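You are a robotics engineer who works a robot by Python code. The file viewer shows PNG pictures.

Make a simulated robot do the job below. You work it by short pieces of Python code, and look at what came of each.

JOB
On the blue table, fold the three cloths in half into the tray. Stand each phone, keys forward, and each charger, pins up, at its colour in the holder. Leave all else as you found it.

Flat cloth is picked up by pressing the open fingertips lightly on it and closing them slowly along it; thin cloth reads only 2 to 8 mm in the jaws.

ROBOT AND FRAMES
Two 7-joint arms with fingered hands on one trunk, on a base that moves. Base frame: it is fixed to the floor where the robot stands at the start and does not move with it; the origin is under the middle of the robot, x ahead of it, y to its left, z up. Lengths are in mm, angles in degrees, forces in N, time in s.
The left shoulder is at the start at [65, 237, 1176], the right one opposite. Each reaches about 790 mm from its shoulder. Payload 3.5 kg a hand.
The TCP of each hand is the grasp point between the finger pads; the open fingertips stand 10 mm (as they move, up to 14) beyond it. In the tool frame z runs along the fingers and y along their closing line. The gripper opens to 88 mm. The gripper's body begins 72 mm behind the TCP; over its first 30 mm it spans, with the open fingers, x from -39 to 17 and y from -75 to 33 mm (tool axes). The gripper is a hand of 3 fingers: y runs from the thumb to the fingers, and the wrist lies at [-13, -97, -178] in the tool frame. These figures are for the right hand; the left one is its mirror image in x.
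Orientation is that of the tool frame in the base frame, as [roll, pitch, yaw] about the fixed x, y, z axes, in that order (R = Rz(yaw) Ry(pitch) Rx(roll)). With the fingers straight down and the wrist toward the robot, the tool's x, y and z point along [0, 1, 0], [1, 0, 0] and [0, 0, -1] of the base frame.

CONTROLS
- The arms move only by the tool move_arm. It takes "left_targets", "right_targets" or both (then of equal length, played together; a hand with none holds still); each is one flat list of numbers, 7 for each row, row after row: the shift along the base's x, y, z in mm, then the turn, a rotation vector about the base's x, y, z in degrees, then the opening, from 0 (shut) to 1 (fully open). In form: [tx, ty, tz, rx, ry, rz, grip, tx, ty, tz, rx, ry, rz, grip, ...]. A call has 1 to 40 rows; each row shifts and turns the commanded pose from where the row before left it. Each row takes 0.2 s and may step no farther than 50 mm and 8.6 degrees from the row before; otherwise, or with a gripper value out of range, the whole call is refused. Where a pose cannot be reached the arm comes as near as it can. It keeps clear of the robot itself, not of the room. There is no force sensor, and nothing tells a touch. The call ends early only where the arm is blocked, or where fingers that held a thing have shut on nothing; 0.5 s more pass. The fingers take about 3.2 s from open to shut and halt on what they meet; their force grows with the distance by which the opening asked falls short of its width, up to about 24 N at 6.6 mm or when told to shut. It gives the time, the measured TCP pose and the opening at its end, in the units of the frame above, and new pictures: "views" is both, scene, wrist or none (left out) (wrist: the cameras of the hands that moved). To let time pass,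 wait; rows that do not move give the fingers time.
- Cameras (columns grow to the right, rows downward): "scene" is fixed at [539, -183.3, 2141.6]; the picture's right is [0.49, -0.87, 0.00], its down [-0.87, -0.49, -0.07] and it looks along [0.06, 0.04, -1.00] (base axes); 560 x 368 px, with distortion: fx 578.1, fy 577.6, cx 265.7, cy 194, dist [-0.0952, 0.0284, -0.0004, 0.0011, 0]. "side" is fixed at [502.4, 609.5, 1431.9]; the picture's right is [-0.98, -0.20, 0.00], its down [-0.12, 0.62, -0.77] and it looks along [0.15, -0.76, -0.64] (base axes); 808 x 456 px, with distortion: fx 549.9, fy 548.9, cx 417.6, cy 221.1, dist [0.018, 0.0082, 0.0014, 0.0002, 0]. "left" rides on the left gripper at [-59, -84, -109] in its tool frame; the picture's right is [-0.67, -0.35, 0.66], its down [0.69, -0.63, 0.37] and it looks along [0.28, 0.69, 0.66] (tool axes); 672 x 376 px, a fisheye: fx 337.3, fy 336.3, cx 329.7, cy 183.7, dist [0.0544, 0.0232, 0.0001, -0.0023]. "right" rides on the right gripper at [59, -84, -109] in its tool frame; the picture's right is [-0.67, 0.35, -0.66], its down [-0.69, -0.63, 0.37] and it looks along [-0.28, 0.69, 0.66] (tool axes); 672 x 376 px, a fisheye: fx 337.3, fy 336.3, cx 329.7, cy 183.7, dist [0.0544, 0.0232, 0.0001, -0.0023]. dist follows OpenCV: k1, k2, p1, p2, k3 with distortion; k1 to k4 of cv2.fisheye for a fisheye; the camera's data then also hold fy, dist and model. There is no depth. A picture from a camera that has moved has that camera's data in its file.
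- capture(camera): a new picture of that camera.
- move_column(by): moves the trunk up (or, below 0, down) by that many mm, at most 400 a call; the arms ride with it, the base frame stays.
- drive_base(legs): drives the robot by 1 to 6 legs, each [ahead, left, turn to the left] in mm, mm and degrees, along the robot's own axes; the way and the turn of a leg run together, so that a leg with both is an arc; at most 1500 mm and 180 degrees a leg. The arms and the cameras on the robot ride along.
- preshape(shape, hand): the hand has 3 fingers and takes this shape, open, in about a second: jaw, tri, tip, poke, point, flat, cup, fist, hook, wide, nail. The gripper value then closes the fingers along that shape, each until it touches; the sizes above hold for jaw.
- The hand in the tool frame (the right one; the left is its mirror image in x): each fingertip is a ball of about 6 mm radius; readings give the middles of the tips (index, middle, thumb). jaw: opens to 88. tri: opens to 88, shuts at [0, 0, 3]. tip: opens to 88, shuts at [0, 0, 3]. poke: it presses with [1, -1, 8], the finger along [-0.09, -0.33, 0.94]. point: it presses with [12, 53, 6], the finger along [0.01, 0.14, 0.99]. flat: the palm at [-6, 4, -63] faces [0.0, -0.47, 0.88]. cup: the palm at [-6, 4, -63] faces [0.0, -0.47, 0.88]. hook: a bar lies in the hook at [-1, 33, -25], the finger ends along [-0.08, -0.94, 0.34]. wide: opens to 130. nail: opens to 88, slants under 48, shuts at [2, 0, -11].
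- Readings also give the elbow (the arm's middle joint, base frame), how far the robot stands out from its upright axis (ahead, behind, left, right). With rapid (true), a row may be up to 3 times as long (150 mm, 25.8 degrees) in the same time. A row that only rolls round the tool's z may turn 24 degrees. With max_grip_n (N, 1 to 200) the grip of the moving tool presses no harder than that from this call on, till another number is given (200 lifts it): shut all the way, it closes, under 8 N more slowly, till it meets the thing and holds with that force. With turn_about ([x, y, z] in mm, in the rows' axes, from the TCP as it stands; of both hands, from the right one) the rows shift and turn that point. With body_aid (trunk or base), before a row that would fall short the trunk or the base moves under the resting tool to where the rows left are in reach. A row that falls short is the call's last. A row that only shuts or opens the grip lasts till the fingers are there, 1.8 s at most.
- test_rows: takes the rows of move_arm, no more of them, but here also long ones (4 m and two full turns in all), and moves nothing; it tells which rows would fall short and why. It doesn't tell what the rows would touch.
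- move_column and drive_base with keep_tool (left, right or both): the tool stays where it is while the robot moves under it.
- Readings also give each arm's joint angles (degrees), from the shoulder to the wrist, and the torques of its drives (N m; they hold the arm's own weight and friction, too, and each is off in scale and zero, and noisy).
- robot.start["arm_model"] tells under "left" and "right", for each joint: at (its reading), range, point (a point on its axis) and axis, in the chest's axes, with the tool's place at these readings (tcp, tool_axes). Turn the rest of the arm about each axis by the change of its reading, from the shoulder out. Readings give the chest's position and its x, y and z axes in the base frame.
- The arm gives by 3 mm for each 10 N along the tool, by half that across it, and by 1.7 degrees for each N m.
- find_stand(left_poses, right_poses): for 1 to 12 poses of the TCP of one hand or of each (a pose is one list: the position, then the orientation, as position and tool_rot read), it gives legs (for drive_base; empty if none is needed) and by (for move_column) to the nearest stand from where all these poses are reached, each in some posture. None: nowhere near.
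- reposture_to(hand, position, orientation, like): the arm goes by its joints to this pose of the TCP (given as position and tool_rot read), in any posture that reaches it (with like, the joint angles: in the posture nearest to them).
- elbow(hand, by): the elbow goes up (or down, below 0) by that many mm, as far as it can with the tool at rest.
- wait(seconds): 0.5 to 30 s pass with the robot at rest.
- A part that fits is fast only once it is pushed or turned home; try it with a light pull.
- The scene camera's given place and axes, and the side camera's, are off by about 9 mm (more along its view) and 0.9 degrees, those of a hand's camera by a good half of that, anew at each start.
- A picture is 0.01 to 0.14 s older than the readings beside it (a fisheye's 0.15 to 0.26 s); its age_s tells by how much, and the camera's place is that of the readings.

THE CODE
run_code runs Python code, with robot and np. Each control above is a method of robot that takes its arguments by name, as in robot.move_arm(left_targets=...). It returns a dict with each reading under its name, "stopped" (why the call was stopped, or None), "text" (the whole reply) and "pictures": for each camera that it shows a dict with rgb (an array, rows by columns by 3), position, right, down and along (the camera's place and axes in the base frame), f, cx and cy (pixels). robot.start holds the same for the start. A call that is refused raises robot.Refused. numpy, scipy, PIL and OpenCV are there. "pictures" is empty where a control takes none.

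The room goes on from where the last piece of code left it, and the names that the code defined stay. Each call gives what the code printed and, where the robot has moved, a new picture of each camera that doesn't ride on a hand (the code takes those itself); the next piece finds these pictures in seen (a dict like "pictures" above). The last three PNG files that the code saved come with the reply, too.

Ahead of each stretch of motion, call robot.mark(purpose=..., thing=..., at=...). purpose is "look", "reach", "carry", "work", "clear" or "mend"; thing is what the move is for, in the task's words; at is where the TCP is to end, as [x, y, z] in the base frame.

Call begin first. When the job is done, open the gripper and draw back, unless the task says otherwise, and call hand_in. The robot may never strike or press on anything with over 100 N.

Request:
begin()

```text
The code runs in /workdir/runs/start0.
clock: 0.0
left_position: [497.4, 144.7, 1102.4]
left_tool_rot: [179.9, 0.0, 90.0]
left_opening: 87.6
left_shape: jaw
left_fingertips: [[-5.1, 49.3, 1.6], [8.9, 49.9, 2.8], [0.0, -50.0, 1.2]]
left_joint angles: [70.3, 46.2, -29.7, 116.8, 108.7, -143.3, 116.6]
left_joint torques: [14.81, 7.15, 5.03, 1.34, -0.29, -0.11, 0.09]
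left_elbow: [323.0, 384.0, 1121.0]
right_position: [425.2, -297.9, 946.3]
right_tool_rot: [-179.9, 0.0, 90.0]
right_opening: 87.6
right_shape: jaw
right_fingertips: [[4.9, 49.2, 2.3], [-8.1, 49.9, 2.7], [0.0, -50.0, 1.0]]
right_joint angles: [19.5, 24.1, 11.3, 133.4, 78.9, -140.4, 67.1]
right_joint torques: [6.55, 4.2, 2.22, 3.34, -0.03, 0.22, 0.08]
right_elbow: [148.0, -360.0, 906.0]
trunk travel left (down, up): [-246.0, 209.0]
robot x, y, heading: [-0.2, -2.1, 0.2]
stands out: [560.0, 260.0, 460.0, 420.0]
chest position: [8.3, -0.3, 1169.5]
chest axes: [[0.9929, 0.0, -0.1189], [0.0, 1.0, 0.0002], [0.1189, -0.0002, 0.9929]]
at 0 s; pictures: scene, side
```

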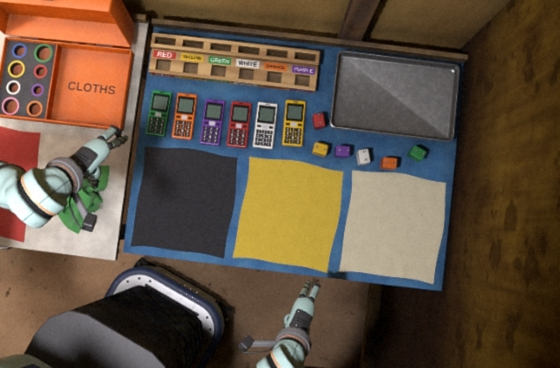

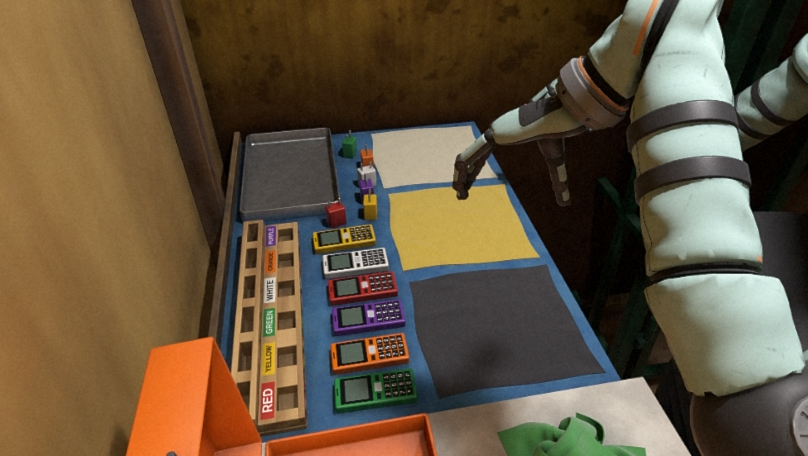

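```python
import numpy as np, cv2, json
from PIL import Image
print(robot.start.keys())
print(robot.start['text'])
print(json.dumps(robot.start['arm_model'], default=str))
for k,p in robot.start['pictures'].items():
    print(k,{a:b for a,b in p.items() if a!='rgb'})
def up(img,s=3,box=None):
    if box is not None:
        img=img[box[1]:box[3],box[0]:box[2]]
    return cv2.resize(img,None,fx=s,fy=s,interpolation=cv2.INTER_CUBIC)
def save(img,name): Image.fromarray(img).save(name)
P0=robot.start['pictures']
save(up(P0['scene']['rgb'],3),'a.png')
save(up(P0['side']['rgb'],2),'b.png')
```

```text
dict_keys(['stopped', 'text', 'clock', 'left_position', 'left_tool_rot', 'left_opening', 'left_shape', 'left_fingertips', 'left_joint angles', 'left_joint torques', 'left_elbow', 'right_position', 'right_tool_rot', 'right_opening', 'right_shape', 'right_fingertips', 'right_joint angles', 'right_joint torques', 'right_elbow', 'trunk travel left (down, up)', 'robot x, y, heading', 'stands out', 'chest position', 'chest axes', 'pictures', 'arm_model'])
clock: 0.0
left_position: [497.4, 144.7, 1102.4]
left_tool_rot: [179.9, 0.0, 90.0]
left_opening: 87.6
left_shape: jaw
left_fingertips: [[-5.1, 49.3, 1.6], [8.9, 49.9, 2.8], [0.0, -50.0, 1.2]]
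left_joint angles: [70.3, 46.2, -29.7, 116.8, 108.7, -143.3, 116.6]
left_joint torques: [14.81, 7.15, 5.03, 1.34, -0.29, -0.11, 0.09]
left_elbow: [323.0, 384.0, 1121.0]
right_position: [425.2, -297.9, 946.3]
right_tool_rot: [-179.9, 0.0, 90.0]
right_opening: 87.6
right_shape: jaw
right_fingertips: [[4.9, 49.2, 2.3], [-8.1, 49.9, 2.7], [0.0, -50.0, 1.0]]
right_joint angles: [19.5, 24.1, 11.3, 133.4, 78.9, -140.4, 67.1]
right_joint torques: [6.55, 4.2, 2.22, 3.34, -0.03, 0.22, 0.08]
right_elbow: [148.0, -360.0, 906.0]
trunk travel left (down, up): [-246.0, 209.0]
robot x, y, heading: [-0.2, -2.1, 0.2]
stands out: [560.0, 260.0, 460.0, 420.0]
chest position: [8.3, -0.3, 1169.5]
chest axes: [[0.9929, 0.0, -0.1189], [0.0, 1.0, 0.0002], [0.1189, -0.0002, 0.9929]]
{"left": {"at": [70.34, 46.21, -29.73, 116.76, 108.66, -143.25, 116.57], "range": [[-66.0, 170.0], [-23.0, 147.0], [-147.0, 147.0], [2.0, 144.0], [-164.0, 164.0], [-164.0, 164.0], [-172.0, 172.0]], "point": [[36.7, 173.3, 0.9], [55.4, 236.8, 13.5], [129.8, 286.5, 1.3], [318.4, 384.2, -10.6], [354.7, 315.9, 46.2], [372.3, 158.1, 158.2], [410.6, 158.0, 118.7]], "axis": [[0.0008, -0.9554, -0.2953], [0.3339, -0.2781, 0.9007], [-0.8239, -0.5503, 0.1355], [0.2321, -0.5458, -0.8051], [-0.0906, 0.812, -0.5766], [-0.9042, 0.3877, -0.1794], [-0.6954, 0.0009, 0.7186]], "slides": [false, false, false, false, false, false, false], "tcp": [490.3, 145.2, -6.3], "tool_axes": [[0.0006, 1.0, -0.0007], [0.9924, -0.0005, 0.1229], [0.1229, -0.0007, -0.9924]]}, "right": {"at": [19.48, 24.06, 11.29, 133.37, 78.94, -140.44, 67.05], "range": [[-66.0, 170.0], [-23.0, 147.0], [-147.0, 147.0], [2.0, 144.0], [-164.0, 164.0], [-164.0, 164.0], [-172.0, 172.0]], "point": [[36.7, -172.7, 1.0], [43.3, -239.8, 2.1], [73.4, -275.1, -75.4], [170.1, -359.9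, -244.9], [235.3, -350.7, -175.0], [320.1, -310.1, -4.9], [358.3, -310.1, -44.6]], "axis": [[-0.0008, -0.9553, 0.2957], [-0.9419, -0.0986, -0.3211], [0.3334, -0.3911, -0.8579], [-0.2246, -0.9167, 0.3306], [0.4367, 0.2086, 0.8751], [0.9214, -0.3378, 0.1923], [0.6933, 0.0001, -0.7207]], "slides": [false, false, false, false, false, false, false], "tcp": [437.7, -297.4, -169.8], "tool_axes": [[0.0001, 1.0, 0.0003], [0.9928, -0.0001, 0.12], [0.12, 0.0003, -0.9928]]}}
scene {'position': array([ 539. , -183.3, 2141.6]), 'right': array([ 0.487 , -0.8734,  0.    ]), 'down': array([-0.8711, -0.4858, -0.0722]), 'along': array([ 0.0631,  0.0352, -0.9974]), 'f': 578.1, 'cx': 265.7, 'cy': 194.0, 'fy': 577.6, 'dist': array([-0.0952,  0.0284, -0.0004,  0.0011,  0.    ]), 'model': 'radial', 'age_s': 0.024}
right {'position': array([ 342.1, -238.9, 1055.9]), 'right': array([ 0.3488, -0.6708,  0.6545]), 'down': array([-0.6296, -0.6851, -0.3666]), 'along': array([ 0.6943, -0.2842, -0.6612]), 'f': 337.3, 'cx': 329.7, 'cy': 183.7, 'fy': 336.3, 'dist': array([ 0.0544,  0.0232,  0.0001, -0.0023]), 'model': 'fisheye', 'age_s': 0.2}
left {'position': array([ 413.5,   86.3, 1211.3]), 'right': array([-0.3471, -0.6696, -0.6566]), 'down': array([-0.6283,  0.6859, -0.3673]), 'along': array([ 0.6962,  0.285 , -0.6588]), 'f': 337.3, 'cx': 329.7, 'cy': 183.7, 'fy': 336.3, 'dist': array([ 0.0544,  0.0232,  0.0001, -0.0023]), 'model': 'fisheye', 'age_s': 0.223}
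side {'position': array([ 502.4,  609.5, 1431.9]), 'right': array([-0.9808, -0.195 ,  0.    ]), 'down': array([-0.1238,  0.6228, -0.7725]), 'along': array([ 0.1506, -0.7577, -0.635 ]), 'f': 549.9, 'cx': 417.6, 'cy': 221.1, 'fy': 548.9, 'dist': array([0.018 , 0.0082, 0.0014, 0.0002, 0.    ]), 'model': 'radial', 'age_s': 0.044}
at 0 s; pictures: a.png, b.png
```

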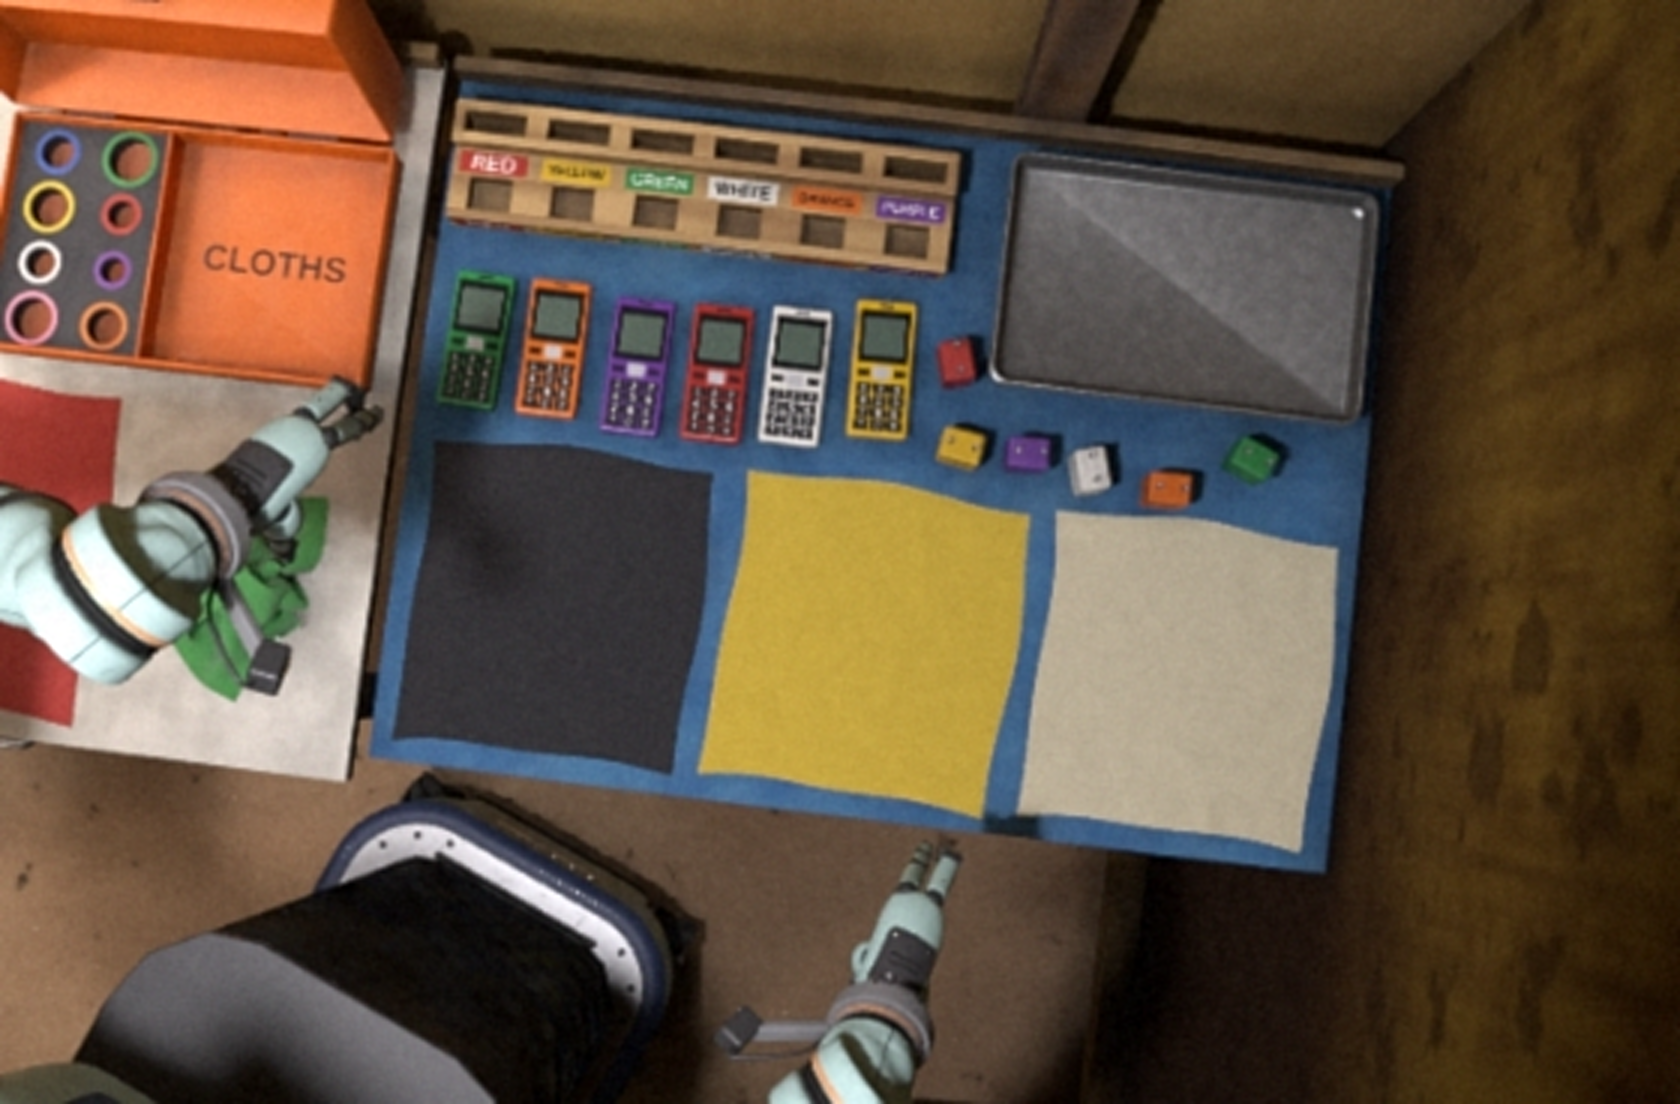

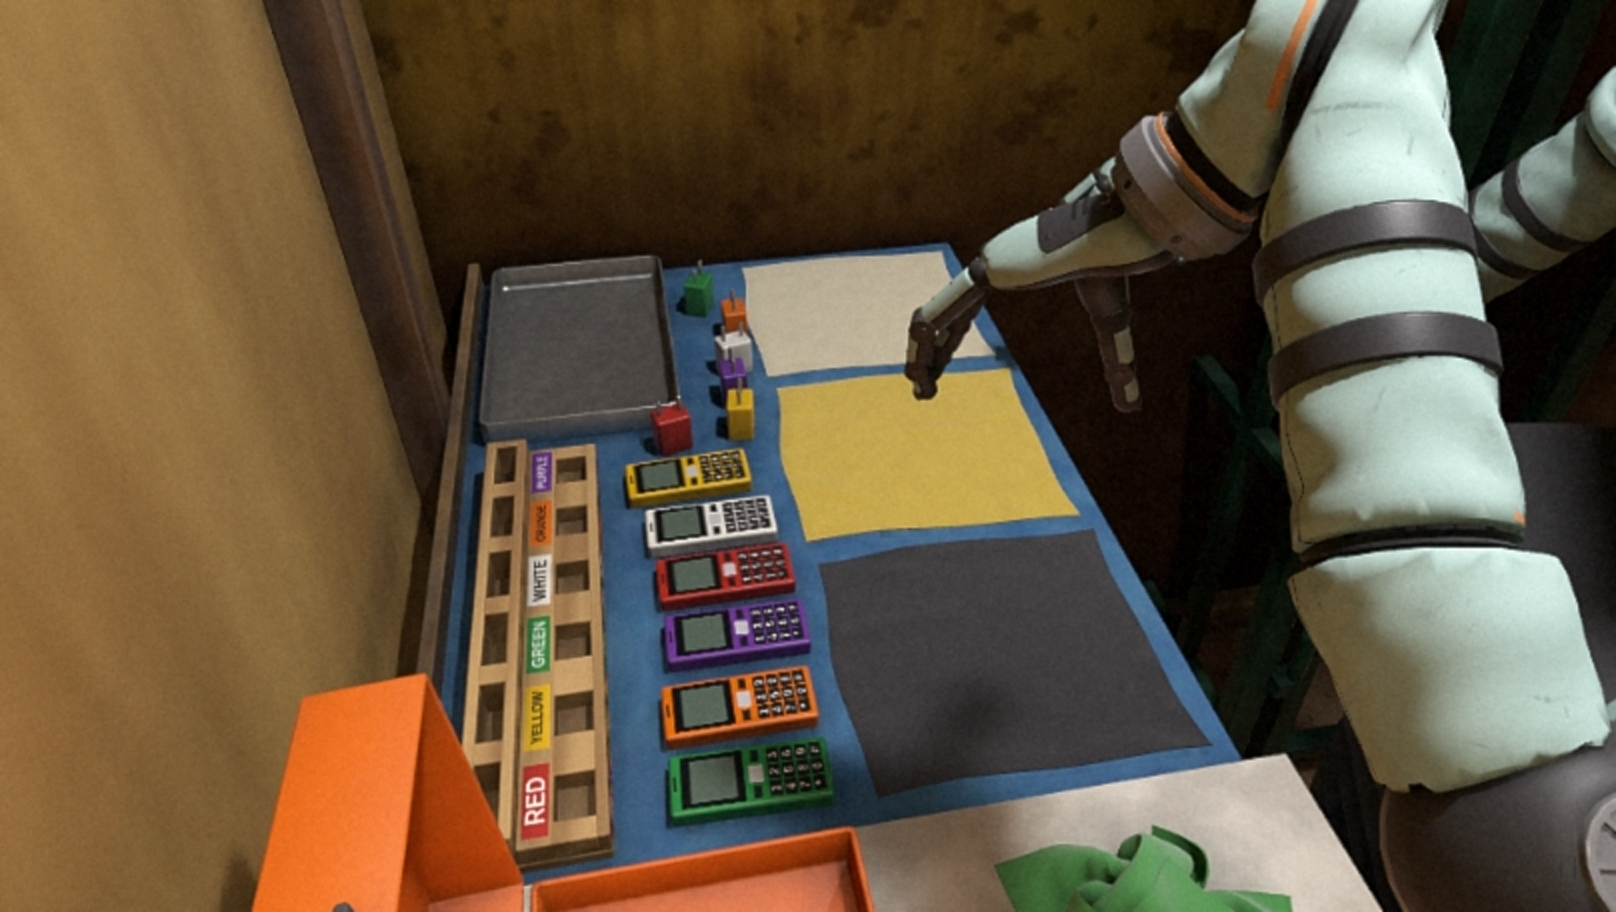

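```python
save(up(P0['left']['rgb'],2),'a.png')
save(up(P0['right']['rgb'],2),'b.png')
def camR(p): return np.array([p['right'],p['down'],p['along']],float)  # rows
def Kd(p): return np.array([[p['f'],0,p['cx']],[0,p['fy'],p['cy']],[0,0,1.]]),np.array(p['dist'],float)
def ray(p,uv):
    K,d=Kd(p); uv=np.array(uv,float).reshape(-1,1,2)
    if p['model']=='fisheye': n=cv2.fisheye.undistortPoints(uv,K,d)
    else: n=cv2.undistortPointsIter(uv,K,d,None,None,(3,50,1e-9))
    n=n.reshape(-1,2); v=np.c_[n,np.ones(len(n))]@camR(p)
    return v/np.linalg.norm(v,axis=1)[:,None]
def proj(p,X):
    K,d=Kd(p); X=np.array(X,float).reshape(-1,3); c=(X-p['position'])@camR(p).T
    if p['model']=='fisheye':
        r=np.hypot(c[:,0],c[:,1]); th=np.arctan2(r,c[:,2]); td=th*(1+d[0]*th**2+d[1]*th**4+d[2]*th**6+d[3]*th**8)
        s=td/np.maximum(r,1e-9); return np.c_[K[0,0]*c[:,0]*s+K[0,2],K[1,1]*c[:,1]*s+K[1,2]]
    return cv2.projectPoints(c,np.zeros(3),np.zeros(3),K,d)[0].reshape(-1,2)
def onz(p,uv,z):
    v=ray(p,uv); t=(z-p['position'][2])/v[:,2]; return p['position']+v*t[:,None]
def tri(obs):
    A=np.zeros((3,3));b=np.zeros(3)
    for p,uv in obs:
        v=ray(p,uv)[0];M=np.eye(3)-np.outer(v,v);A+=M;b+=M@p['position']
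    X=np.linalg.solve(A,b)
    return X,[np.round(proj(p,X)[0]-uv,1) for p,uv in obs]
np.set_printoptions(precision=1,suppress=True,linewidth=160)
def f3(u): return (np.array(u)+.5)/3-.5
def f2(u): return (np.array(u)+.5)/2-.5
pairs={'blackFL':((436,442),(881,795)),'blackFR':((712,476),(820,564)),'blackNL':((394,737),(1213,744)),'blackNR':((672,772),(1093,530)),
'yFL':((749,470),(806,540)),'yFR':((1030,516),(777,388)),'yNL':((699,772),(1079,514)),'yNR':((982,818),(1010,368)),
'wFL':((1057,512),(768,376)),'wFR':((1338,548),(742,267)),'wNR':((1301,851),(941,252)),'tNR':((1326,871),(948,243))}
for k,(a,b) in pairs.items(): print(k,tri([(P0['scene'],f3(a)),(P0['side'],f2(b))]))
```

```text
blackFL (array([570.2, 176.5, 757.1]), [array([-2.5,  5. ]), array([-9.7, -1.5])])
blackFR (array([656.1, -33.3, 757. ]), [array([-2. ,  4.6]), array([-7.1, -1. ])])
blackNL (array([345.5,  89.8, 760.3]), [array([-4.2,  5.2]), array([-11.7,  -2.1])])
blackNR (array([ 431.5, -119.5,  758.2]), [array([-3.3,  5.1]), array([-8.4, -1. ])])
yFL (array([674.1, -57.3, 759.2]), [array([-2. ,  4.9]), array([-7.2, -1. ])])
yFR (array([ 752.2, -272.7,  756.3]), [array([-1.9,  4.8]), array([-6. , -0.9])])
yNL (array([ 443. , -138.5,  757.8]), [array([-3. ,  4.8]), array([-7.7, -0.9])])
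yNR (array([ 520.3, -353.5,  756.8]), [array([-2.7,  5. ]), array([-6.5, -0.7])])
wFL (array([ 765.7, -290.1,  757.2]), [array([-1.8,  4.7]), array([-5.8, -0.9])])
wFR (array([ 851.5, -503.7,  755.8]), [array([-1.8,  4.9]), array([-5.1, -0.9])])
wNR (array([ 621.8, -592.1,  751.8]), [array([-2.3,  4.9]), array([-5.2, -0.6])])
tNR (array([ 616.8, -617.8,  750.9]), [array([-2.5,  5.1]), array([-5.5, -0.6])])
at 0 s; pictures: a.png, b.png
```

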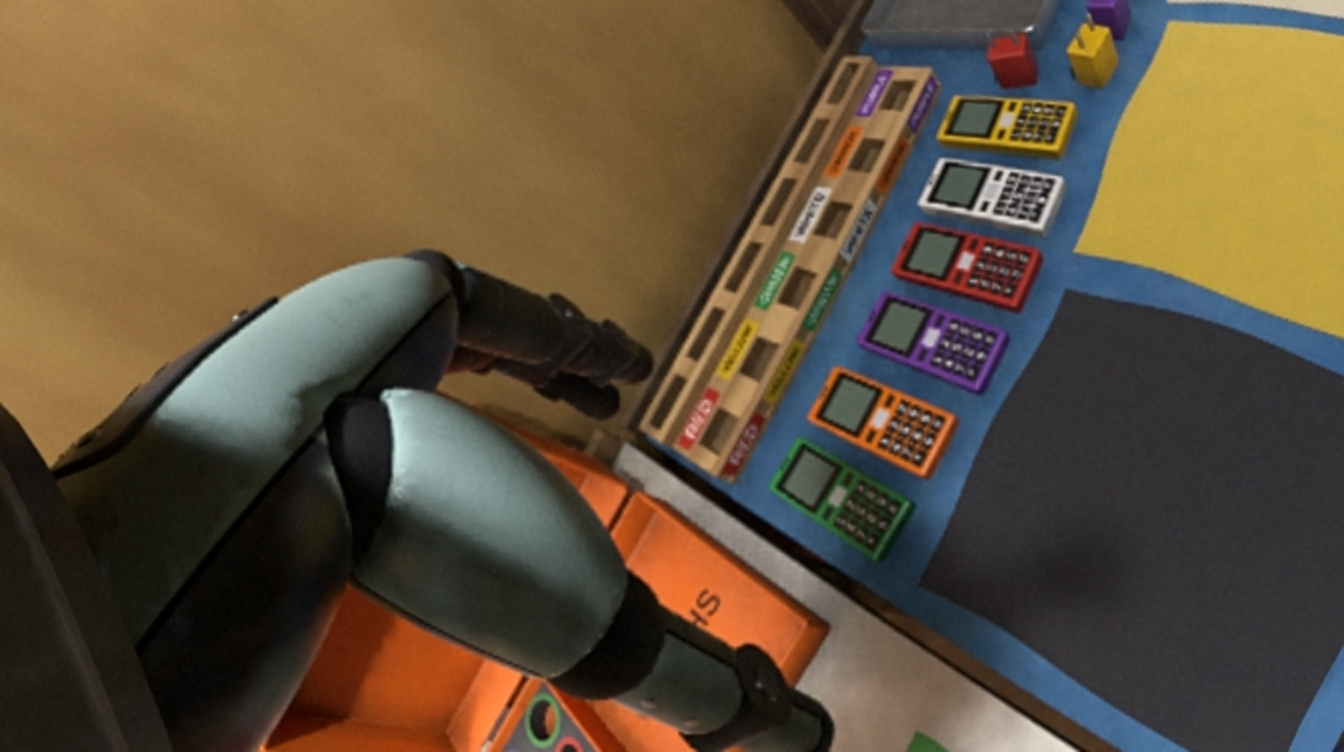

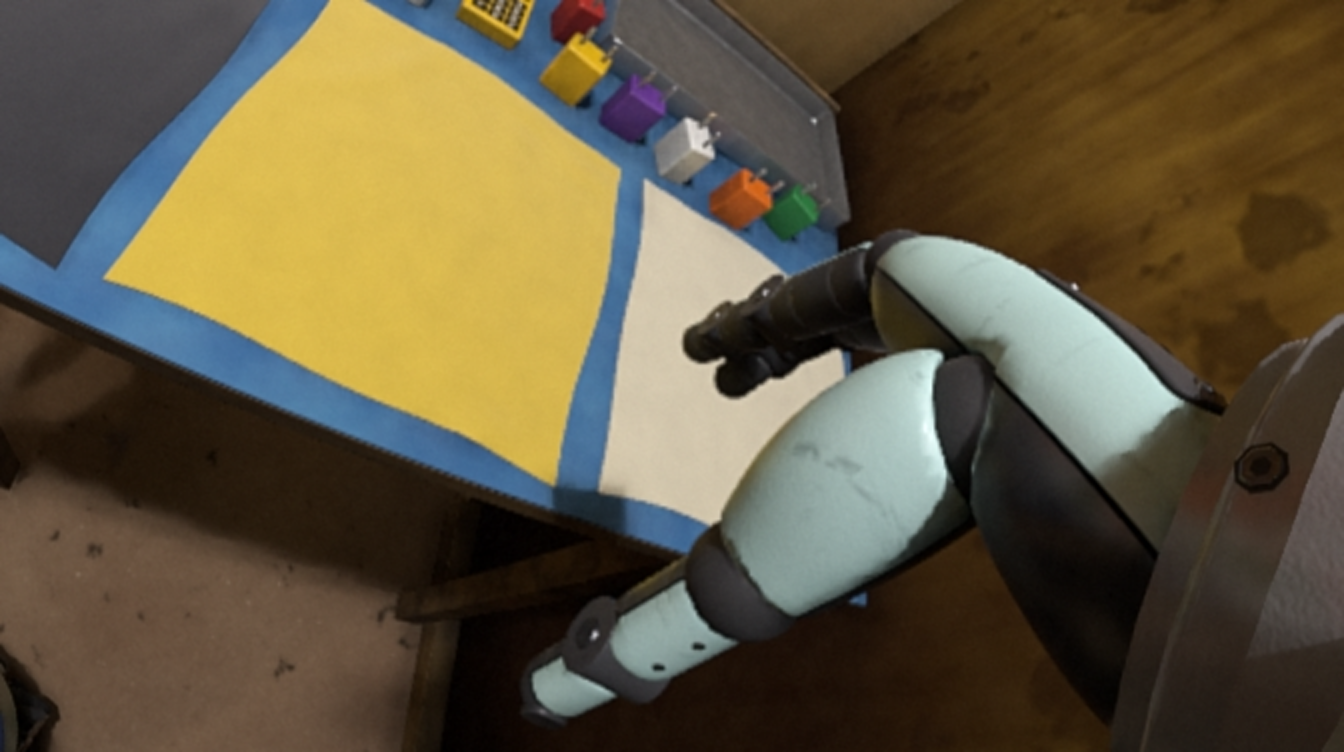

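```python
from scipy.spatial.transform import Rotation as Rot
from scipy.optimize import least_squares
def Rrpy(r): return Rot.from_euler('xyz',r,degrees=True).as_matrix()
def Rv(v): return Rot.from_rotvec(np.radians(v)).as_matrix()
def corr(p,c):
    # c: 6-vector in camera axes: shift (mm), turn (deg)
    q=dict(p);R=camR(p); U,_,Vt=np.linalg.svd(R);R=U@Vt
    q['position']=np.array(p['position'])+R.T@c[:3]
    R2=Rv(c[3:]).T@R
    q['right'],q['down'],q['along']=R2
    return q
obs0={k:{'scene':f3(a),'side':f2(b)} for k,(a,b) in pairs.items()}
for k,v in {'blackFL':(920,580),'blackFR':(1066,289),'yFL':(1075,252),'yFR':(1167,21)}.items(): obs0[k]['left']=f2(v)
obs0['wNL']={'scene':f3((1018,810))}
for k,v in {'blackNR':(57,268),'yNL':(105,279),'yNR':(555,485),'yFR':(620,170),'wFL':(645,179),'wNL':(599,491)}.items(): obs0[k]['right']=f2(v)
cols=['green','orange','purple','red','white','yellow']
for c,a,b,l in zip(cols,[(475,342),(553,352),(636,369),(716,377),(795,381),(880,372)],[(756,773),(743,699),(741,627),(729,569),(716,519),(692,470)],[(838,495),(880,418),(931,337),(966,261),(994,192),(1007,120)]):
    obs0['nav_'+c]={'scene':f3(a),'side':f2(b),'left':f2(l)}
tips={}
for h in ['left','right']:
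    R=Rrpy(robot.start[h+'_tool_rot']);tips[h]=np.array(robot.start[h+'_position'])+np.array(robot.start[h+'_fingertips'])@R.T
    for c in ['scene','side',h]: print(h,c,proj(P0[c],tips[h]))
def crop(p,uv,r=20,s=10,pts=None):
    x,y=int(round(uv[0])),int(round(uv[1]));im=cv2.copyMakeBorder(p['rgb'],r,r,r,r,cv2.BORDER_CONSTANT)
    im=up(im[y:y+2*r,x:x+2*r],s).copy()
    if pts is not None:
        for q in np.array(pts).reshape(-1,2):
            cv2.drawMarker(im,(int((q[0]-x+r+.5)*s),int((q[1]-y+r+.5)*s)),(255,0,255),cv2.MARKER_CROSS,10,1)
    return im
def gam(im,g=0.55): return (255*(im/255.)**g).astype(np.uint8)
ims=[gam(crop(P0[c],proj(P0[c],tips[h])[i],30,6,proj(P0[c],tips[h]))) for c,h,i in [('scene','left',0),('scene','right',0),('side','left',0),('side','left',2),('left','left',0),('right','right',0),('right','right',2),('left','left',0)]]
save(np.vstack([np.hstack(ims[:4]),np.hstack(ims[4:])]),'a.png')
```

```text
left scene [[113.7 145.7]
 [107.6 141.9]
 [ 84.2 191.6]]
left side [[463.8 180.5]
 [461.4 189.1]
 [561.3 194.2]]
left left [[312.1 171.5]
 [296.7 189.3]
 [389.2 347.2]]
right scene [[297.  289.1]
 [302.7 291.9]
 [275.6 332.7]]
right side [[530.8 120.3]
 [530.7 117. ]
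 [587.7 123.5]]
right right [[346.7 174.1]
 [362.  189.9]
 [271.1 349.4]]
at 0 s; pictures: a.png
```

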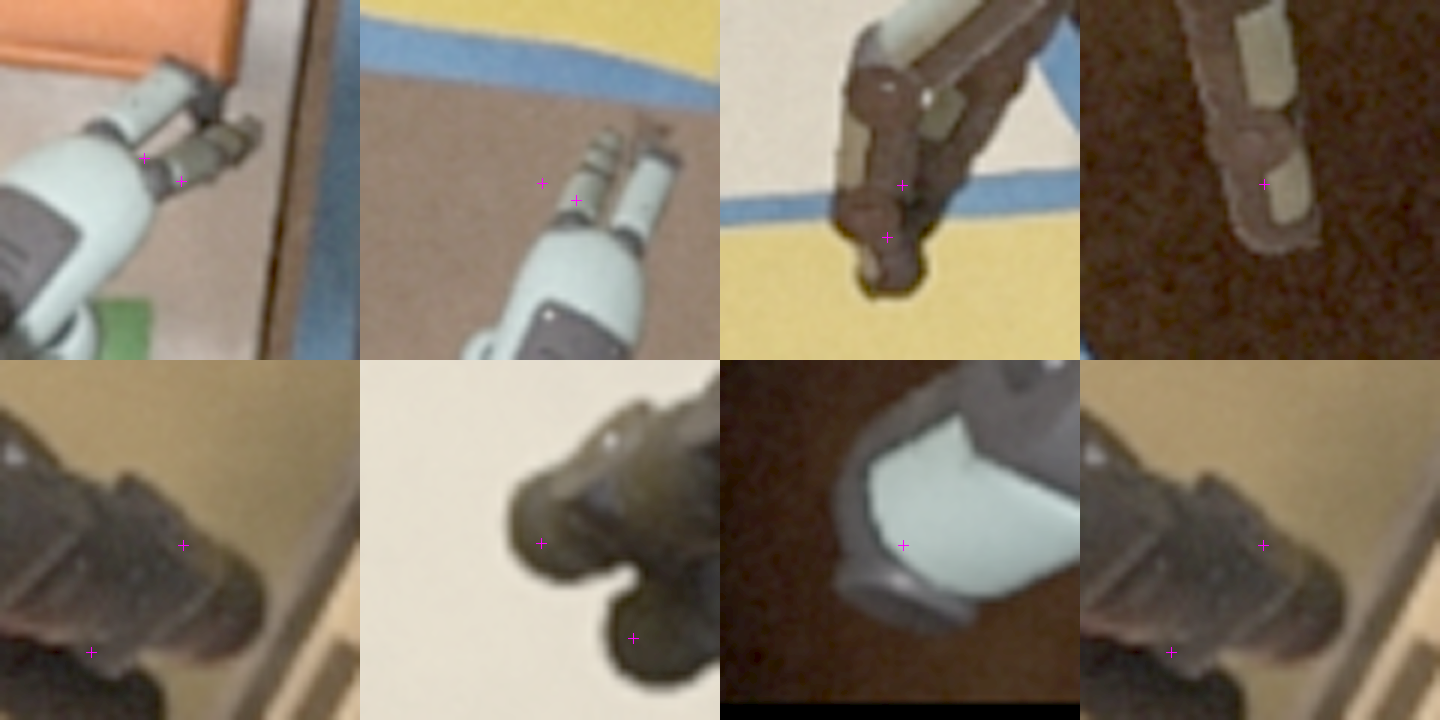

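```python
fix=[('right',tips['right'][0],(351.5,170.5)),('right',tips['right'][1],(366.5,188.8)),('left',tips['left'][0],(315.7,182.3)),('left',tips['left'][1],(298.7,198.3)),('side',tips['left'][1],(462,194)),('side',tips['left'][2],(563.8,199.3))]
cams=['scene','side','left','right'];names=list(obs0)
X0=np.array([tri([(P0[c],uv) for c,uv in obs0[k].items()])[0] for k in names])
def res(x):
    C={c:corr(P0[c],x[6*i:6*i+6]) for i,c in enumerate(cams)};X=x[26:].reshape(-1,3);r=[]
    for i,c in enumerate(cams):
        s=np.array([5,5,8,.55,.55,.55])*(1 if i<2 else .6);r+=list(x[6*i:6*i+6]/s)
    for k,Xk in zip(names,X):
        for c,uv in obs0[k].items(): r+=list((proj(C[c],Xk)[0]-uv)/.5)
        r.append((Xk[2]-(x[25] if k.startswith('nav') else x[24]-(1.5 if k=='tNR' else 0)))/.7)
    for c,Xk,uv in fix: r+=list((proj(C[c],Xk)[0]-uv)/1.5)
    return np.array(r)
s=least_squares(res,np.r_[np.zeros(24),757,772,X0.ravel()],loss='soft_l1')
print(s.cost,np.round(s.x[:24].reshape(4,6),2).tolist(),s.x[24:26]);print(np.sqrt(np.diag(np.linalg.inv(s.jac.T@s.jac)))[:32])
CC={c:s.x[6*i:6*i+6] for i,c in enumerate(cams)}
XX=dict(zip(names,s.x[26:].reshape(-1,3)))
for k in names: print(k,XX[k])
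print(res(s.x)[-12:])
C0={c:corr(P0[c],CC[c]) for c in cams}
ZT=s.x[24]-1.5
a=onz(C0['scene'],[f3((371,756)),f3((1326,871))],ZT);d=a[0]-a[1];print(a,np.degrees(np.arctan2(d[1],d[0]))-90)
```

```text
20.811935755849287 [[-1.55, 2.06, 4.95, -0.6, -0.94, -0.29], [-0.84, 2.56, 5.41, 0.68, 0.02, -0.46], [-1.17, -4.98, -1.13, 0.11, -0.07, 0.09], [-1.86, 0.37, -3.52, -0.3, -0.23, -0.06]] [782.3 796.1]
[5.1 5.4 4.9 0.2 0.2 0.2 2.4 1.8 3.8 0.1 0.2 0.2 1.2 1.1 2.3 0.2 0.3 0.2 1.2 1.2 2.2 0.3 0.3 0.3 2.2 2.1 1.7 1.4 2.2 2.  1.3 2.2]
blackFL [555.7 182.2 782.5]
blackFR [640.7 -21.2 782.4]
blackNL [336.   94.3 782.4]
blackNR [ 421.8 -110.8  781.8]
yFL [657.3 -45.9 782.4]
yFR [ 735.  -254.3  782.3]
yNL [ 433.2 -127.4  782.4]
yNR [ 510.4 -336.   782.7]
wFL [ 748.3 -271.7  782.7]
wFR [ 831.9 -478.7  782.4]
wNR [ 609.5 -566.4  782.2]
tNR [ 604.9 -591.7  780.8]
wNL [ 526.6 -358.6  782. ]
nav_green [638.3 192.1 796.3]
nav_orange [662.4 134.9 796.1]
nav_purple [682.1  69.9 796.1]
nav_red [707.7  12.1 795.9]
nav_white [734.6 -43.  795.7]
nav_yellow [773.5 -98.7 796.3]
[-0.3  0.9 -0.3 -0.9 -0.6 -0.6  0.5  0.4  0.4 -0.6 -0.2 -0.1]
[[ 314.9  103.2  780.8]
 [ 605.3 -591.8  780.8]] 22.68259240899951
at 0 s; pictures: none, as the robot has not moved
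```

```python
TH=22.7
RT=Rv([0,0,TH])  # table->base
def T2B(X): return np.array(X,float)@RT.T
def B2T(X): return np.array(X,float)@RT
def ortho(p,z,u0,u1,v0,v1,s=1.5,grid=50,g=None):
    W=int((v1-v0)*s);H=int((u1-u0)*s)
    vv,uu=np.meshgrid(v1-(np.arange(W)+.5)/s,u1-(np.arange(H)+.5)/s)
    X=T2B(np.c_[uu.ravel(),vv.ravel(),np.full(uu.size,z)])
    if p['model']=='fisheye': q=proj(p,X)
    else:
        K,d=Kd(p);c=(X-p['position'])@camR(p).T;x=c[:,0]/c[:,2];y=c[:,1]/c[:,2];r2=x*x+y*y;k=1+d[0]*r2+d[1]*r2*r2
        q=np.c_[K[0,0]*(x*k+2*d[2]*x*y+d[3]*(r2+2*x*x))+K[0,2],K[1,1]*(y*k+d[2]*(r2+2*y*y)+2*d[3]*x*y)+K[1,2]]
    im=cv2.remap(p['rgb'],q[:,0].reshape(H,W).astype(np.float32),q[:,1].reshape(H,W).astype(np.float32),cv2.INTER_CUBIC)
    if g: im=gam(im,g)
    if grid:
        o=im.copy()
        for u in np.arange(np.ceil(u0/grid)*grid,u1,grid):
            y=int((u1-u)*s);cv2.line(o,(0,y),(W,y),(255,255,255),1)
        for v in np.arange(np.ceil(v0/grid)*grid,v1,grid):
            x=int((v1-v)*s);cv2.line(o,(x,0),(x,H),(255,255,255),1)
        im=cv2.addWeighted(im,.75,o,.25,0)
        for u in np.arange(np.ceil(u0/grid)*grid,u1,grid): cv2.putText(im,'%d'%u,(2,int((u1-u)*s)+4),0,.42,(0,255,255),1)
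        for v in np.arange(np.ceil(v0/grid)*grid,v1,grid): cv2.putText(im,'%d'%v,(int((v1-v)*s)-16,12),0,.42,(0,255,255),1)
    return im
save(ortho(C0['scene'],ZT,150,950,-950,100,1.5,g=.7),'a.png')
save(ortho(C0['side'],ZT,300,950,-900,50,1.5,g=.7),'b.png')
save(ortho(C0['scene'],0,-400,900,-1100,500,.8,100,g=.5),'c.png')
for k in names: print(k,B2T(XX[k]))
```

```text
blackFL [583.  -46.4 782.5]
blackFR [ 582.9 -266.8  782.4]
blackNL [346.3 -42.7 782.4]
blackNR [ 346.4 -264.9  781.8]
yFL [ 588.6 -296.   782.4]
yFR [ 580.  -518.3  782.3]
yNL [ 350.5 -284.7  782.4]
yNR [ 341.2 -506.9  782.7]
wFL [ 585.5 -539.5  782.7]
wFR [ 582.8 -762.6  782.4]
wNR [ 343.8 -757.7  782.2]
tNR [ 329.7 -779.3  780.8]
wNL [ 347.4 -534.1  782. ]
nav_green [663.  -69.1 796.3]
nav_orange [ 663.2 -131.2  796.1]
nav_purple [ 656.2 -198.8  796.1]
nav_red [ 657.5 -261.9  795.9]
nav_white [ 661.1 -323.1  795.7]
nav_yellow [ 675.5 -389.5  796.3]
at 0 s; pictures: a.png, b.png, c.png
```

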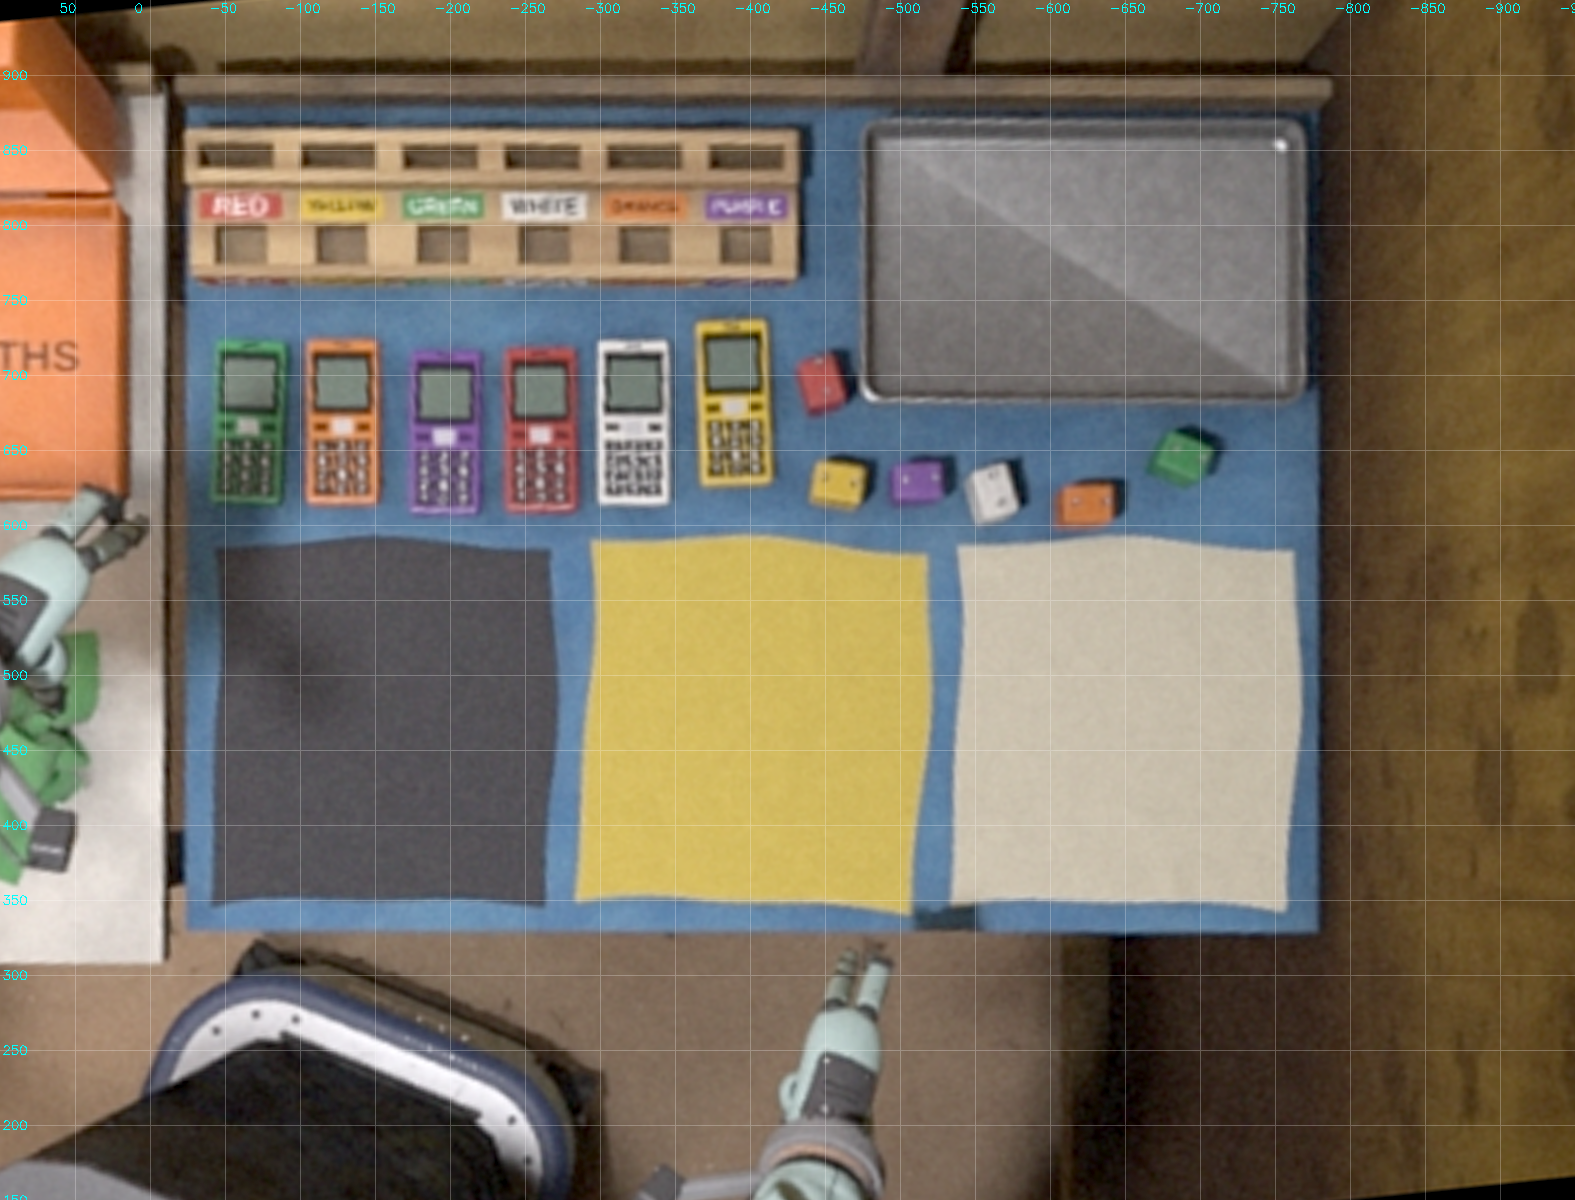

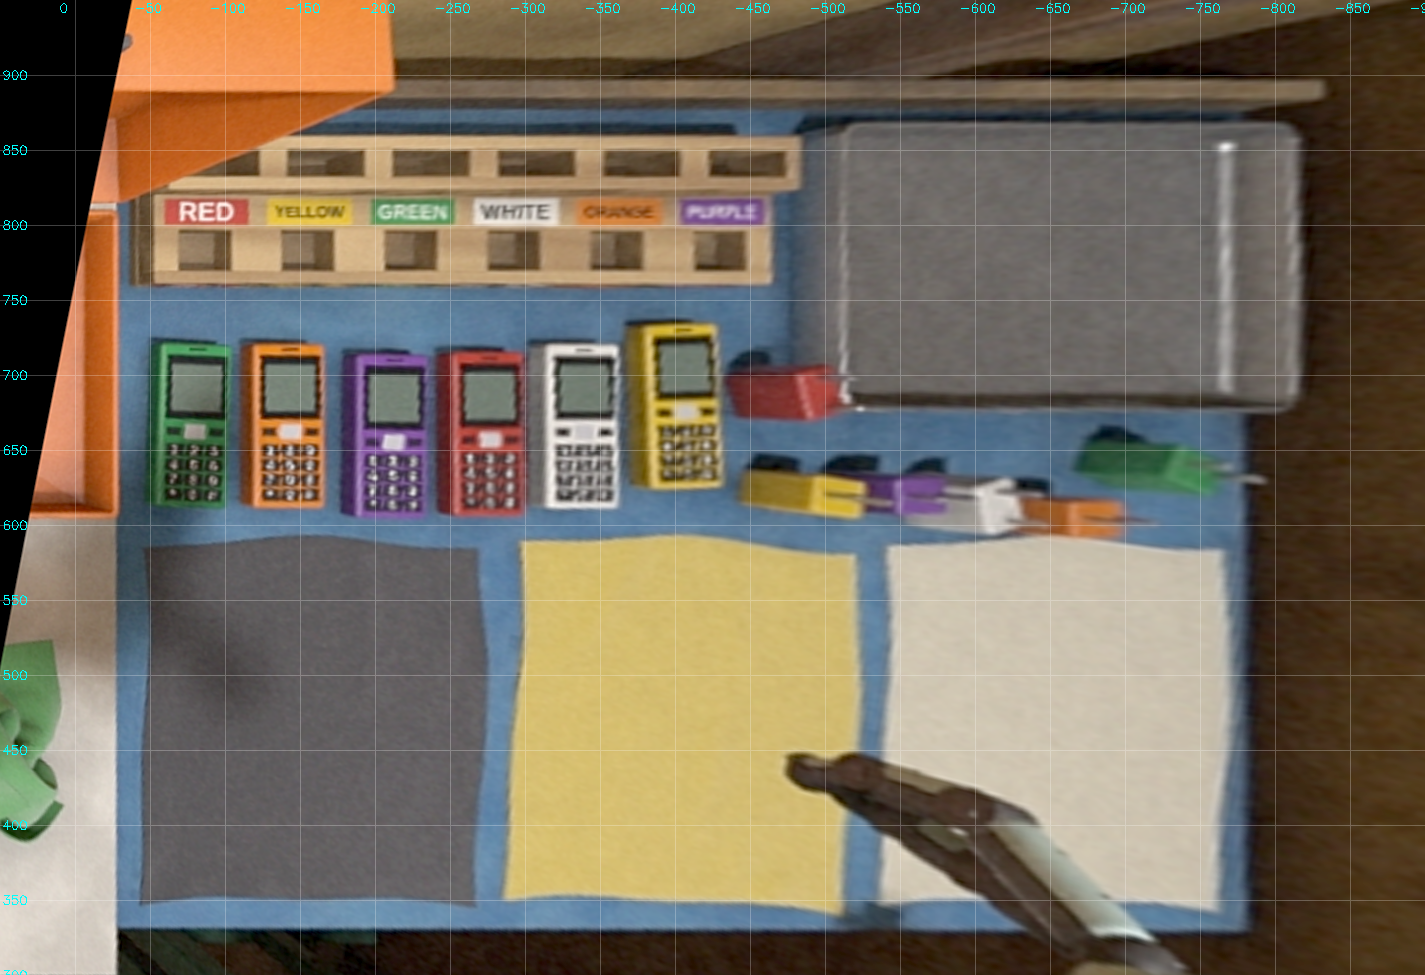

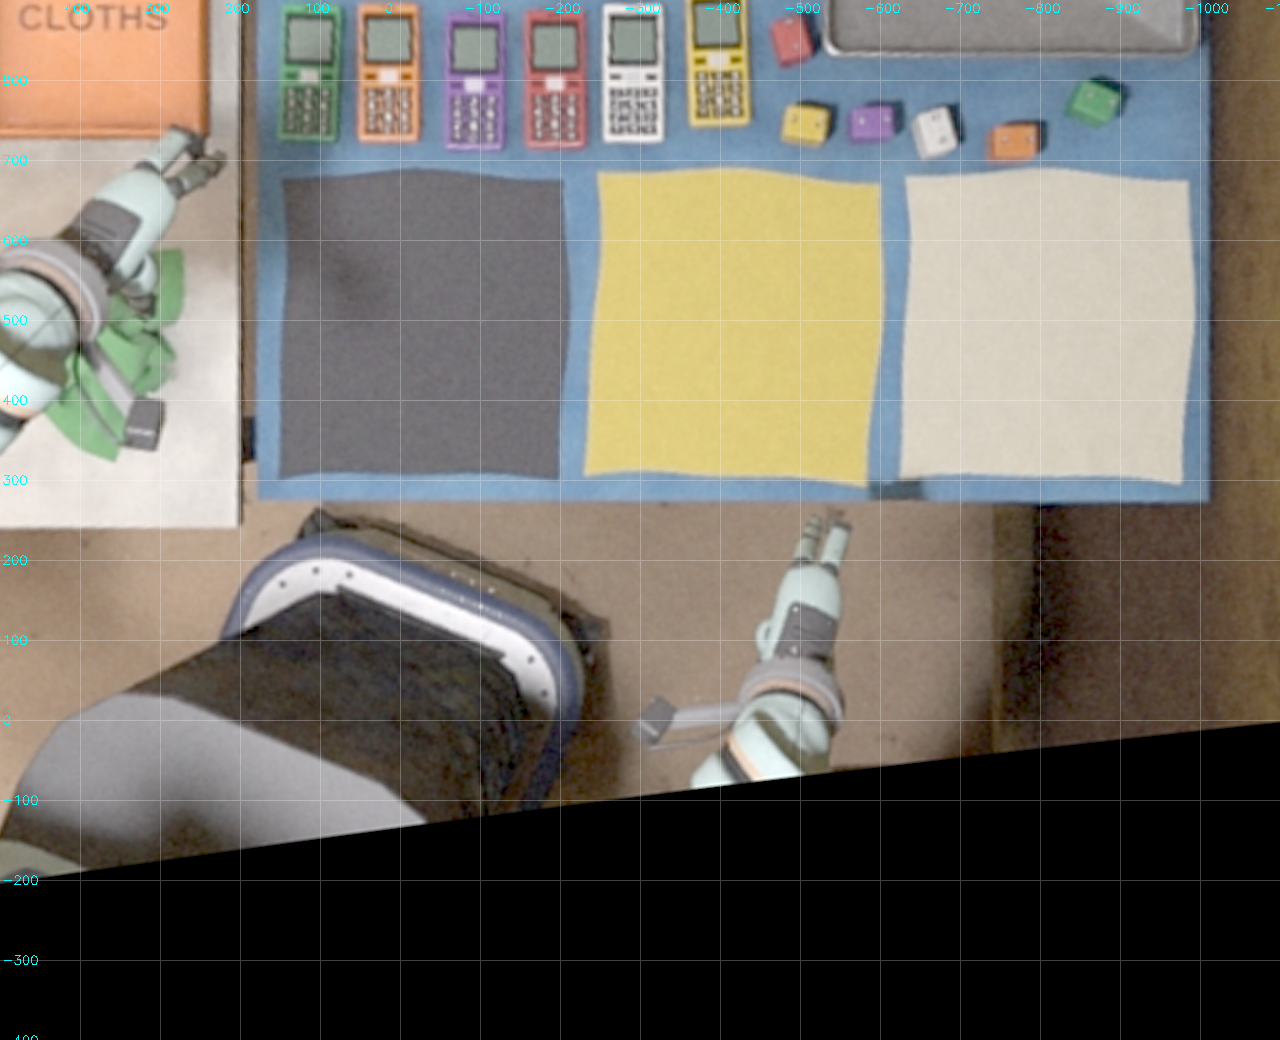

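```python
def sample(p,X,H,W):
    q=proj(p,X);c=(X-p['position'])@camR(p).T
    q[c[:,2]<0.45*np.linalg.norm(c,axis=1)]=-100
    return cv2.remap(p['rgb'],q[:,0].reshape(H,W).astype(np.float32),q[:,1].reshape(H,W).astype(np.float32),cv2.INTER_CUBIC)
def wallR(p,v,s=.6):
    uu,zz=np.meshgrid(np.arange(1000,0,-1/s),np.arange(1500,500,-1/s));H,W=uu.shape
    return sample(p,T2B(np.c_[uu.ravel(),np.full(uu.size,v),zz.ravel()]),H,W)
save(np.hstack([gam(wallR(C0[c],-800),.5) for c in ['scene','side','right']]),'a.png')
save(gam(up(P0['scene']['rgb'],5,(300,0,560,300)),.5),'b.png')
save(gam(up(P0['side']['rgb'],4,(120,0,540,260)),.6),'c.png')
```

```text
at 0 s; pictures: a.png, b.png, c.png
```

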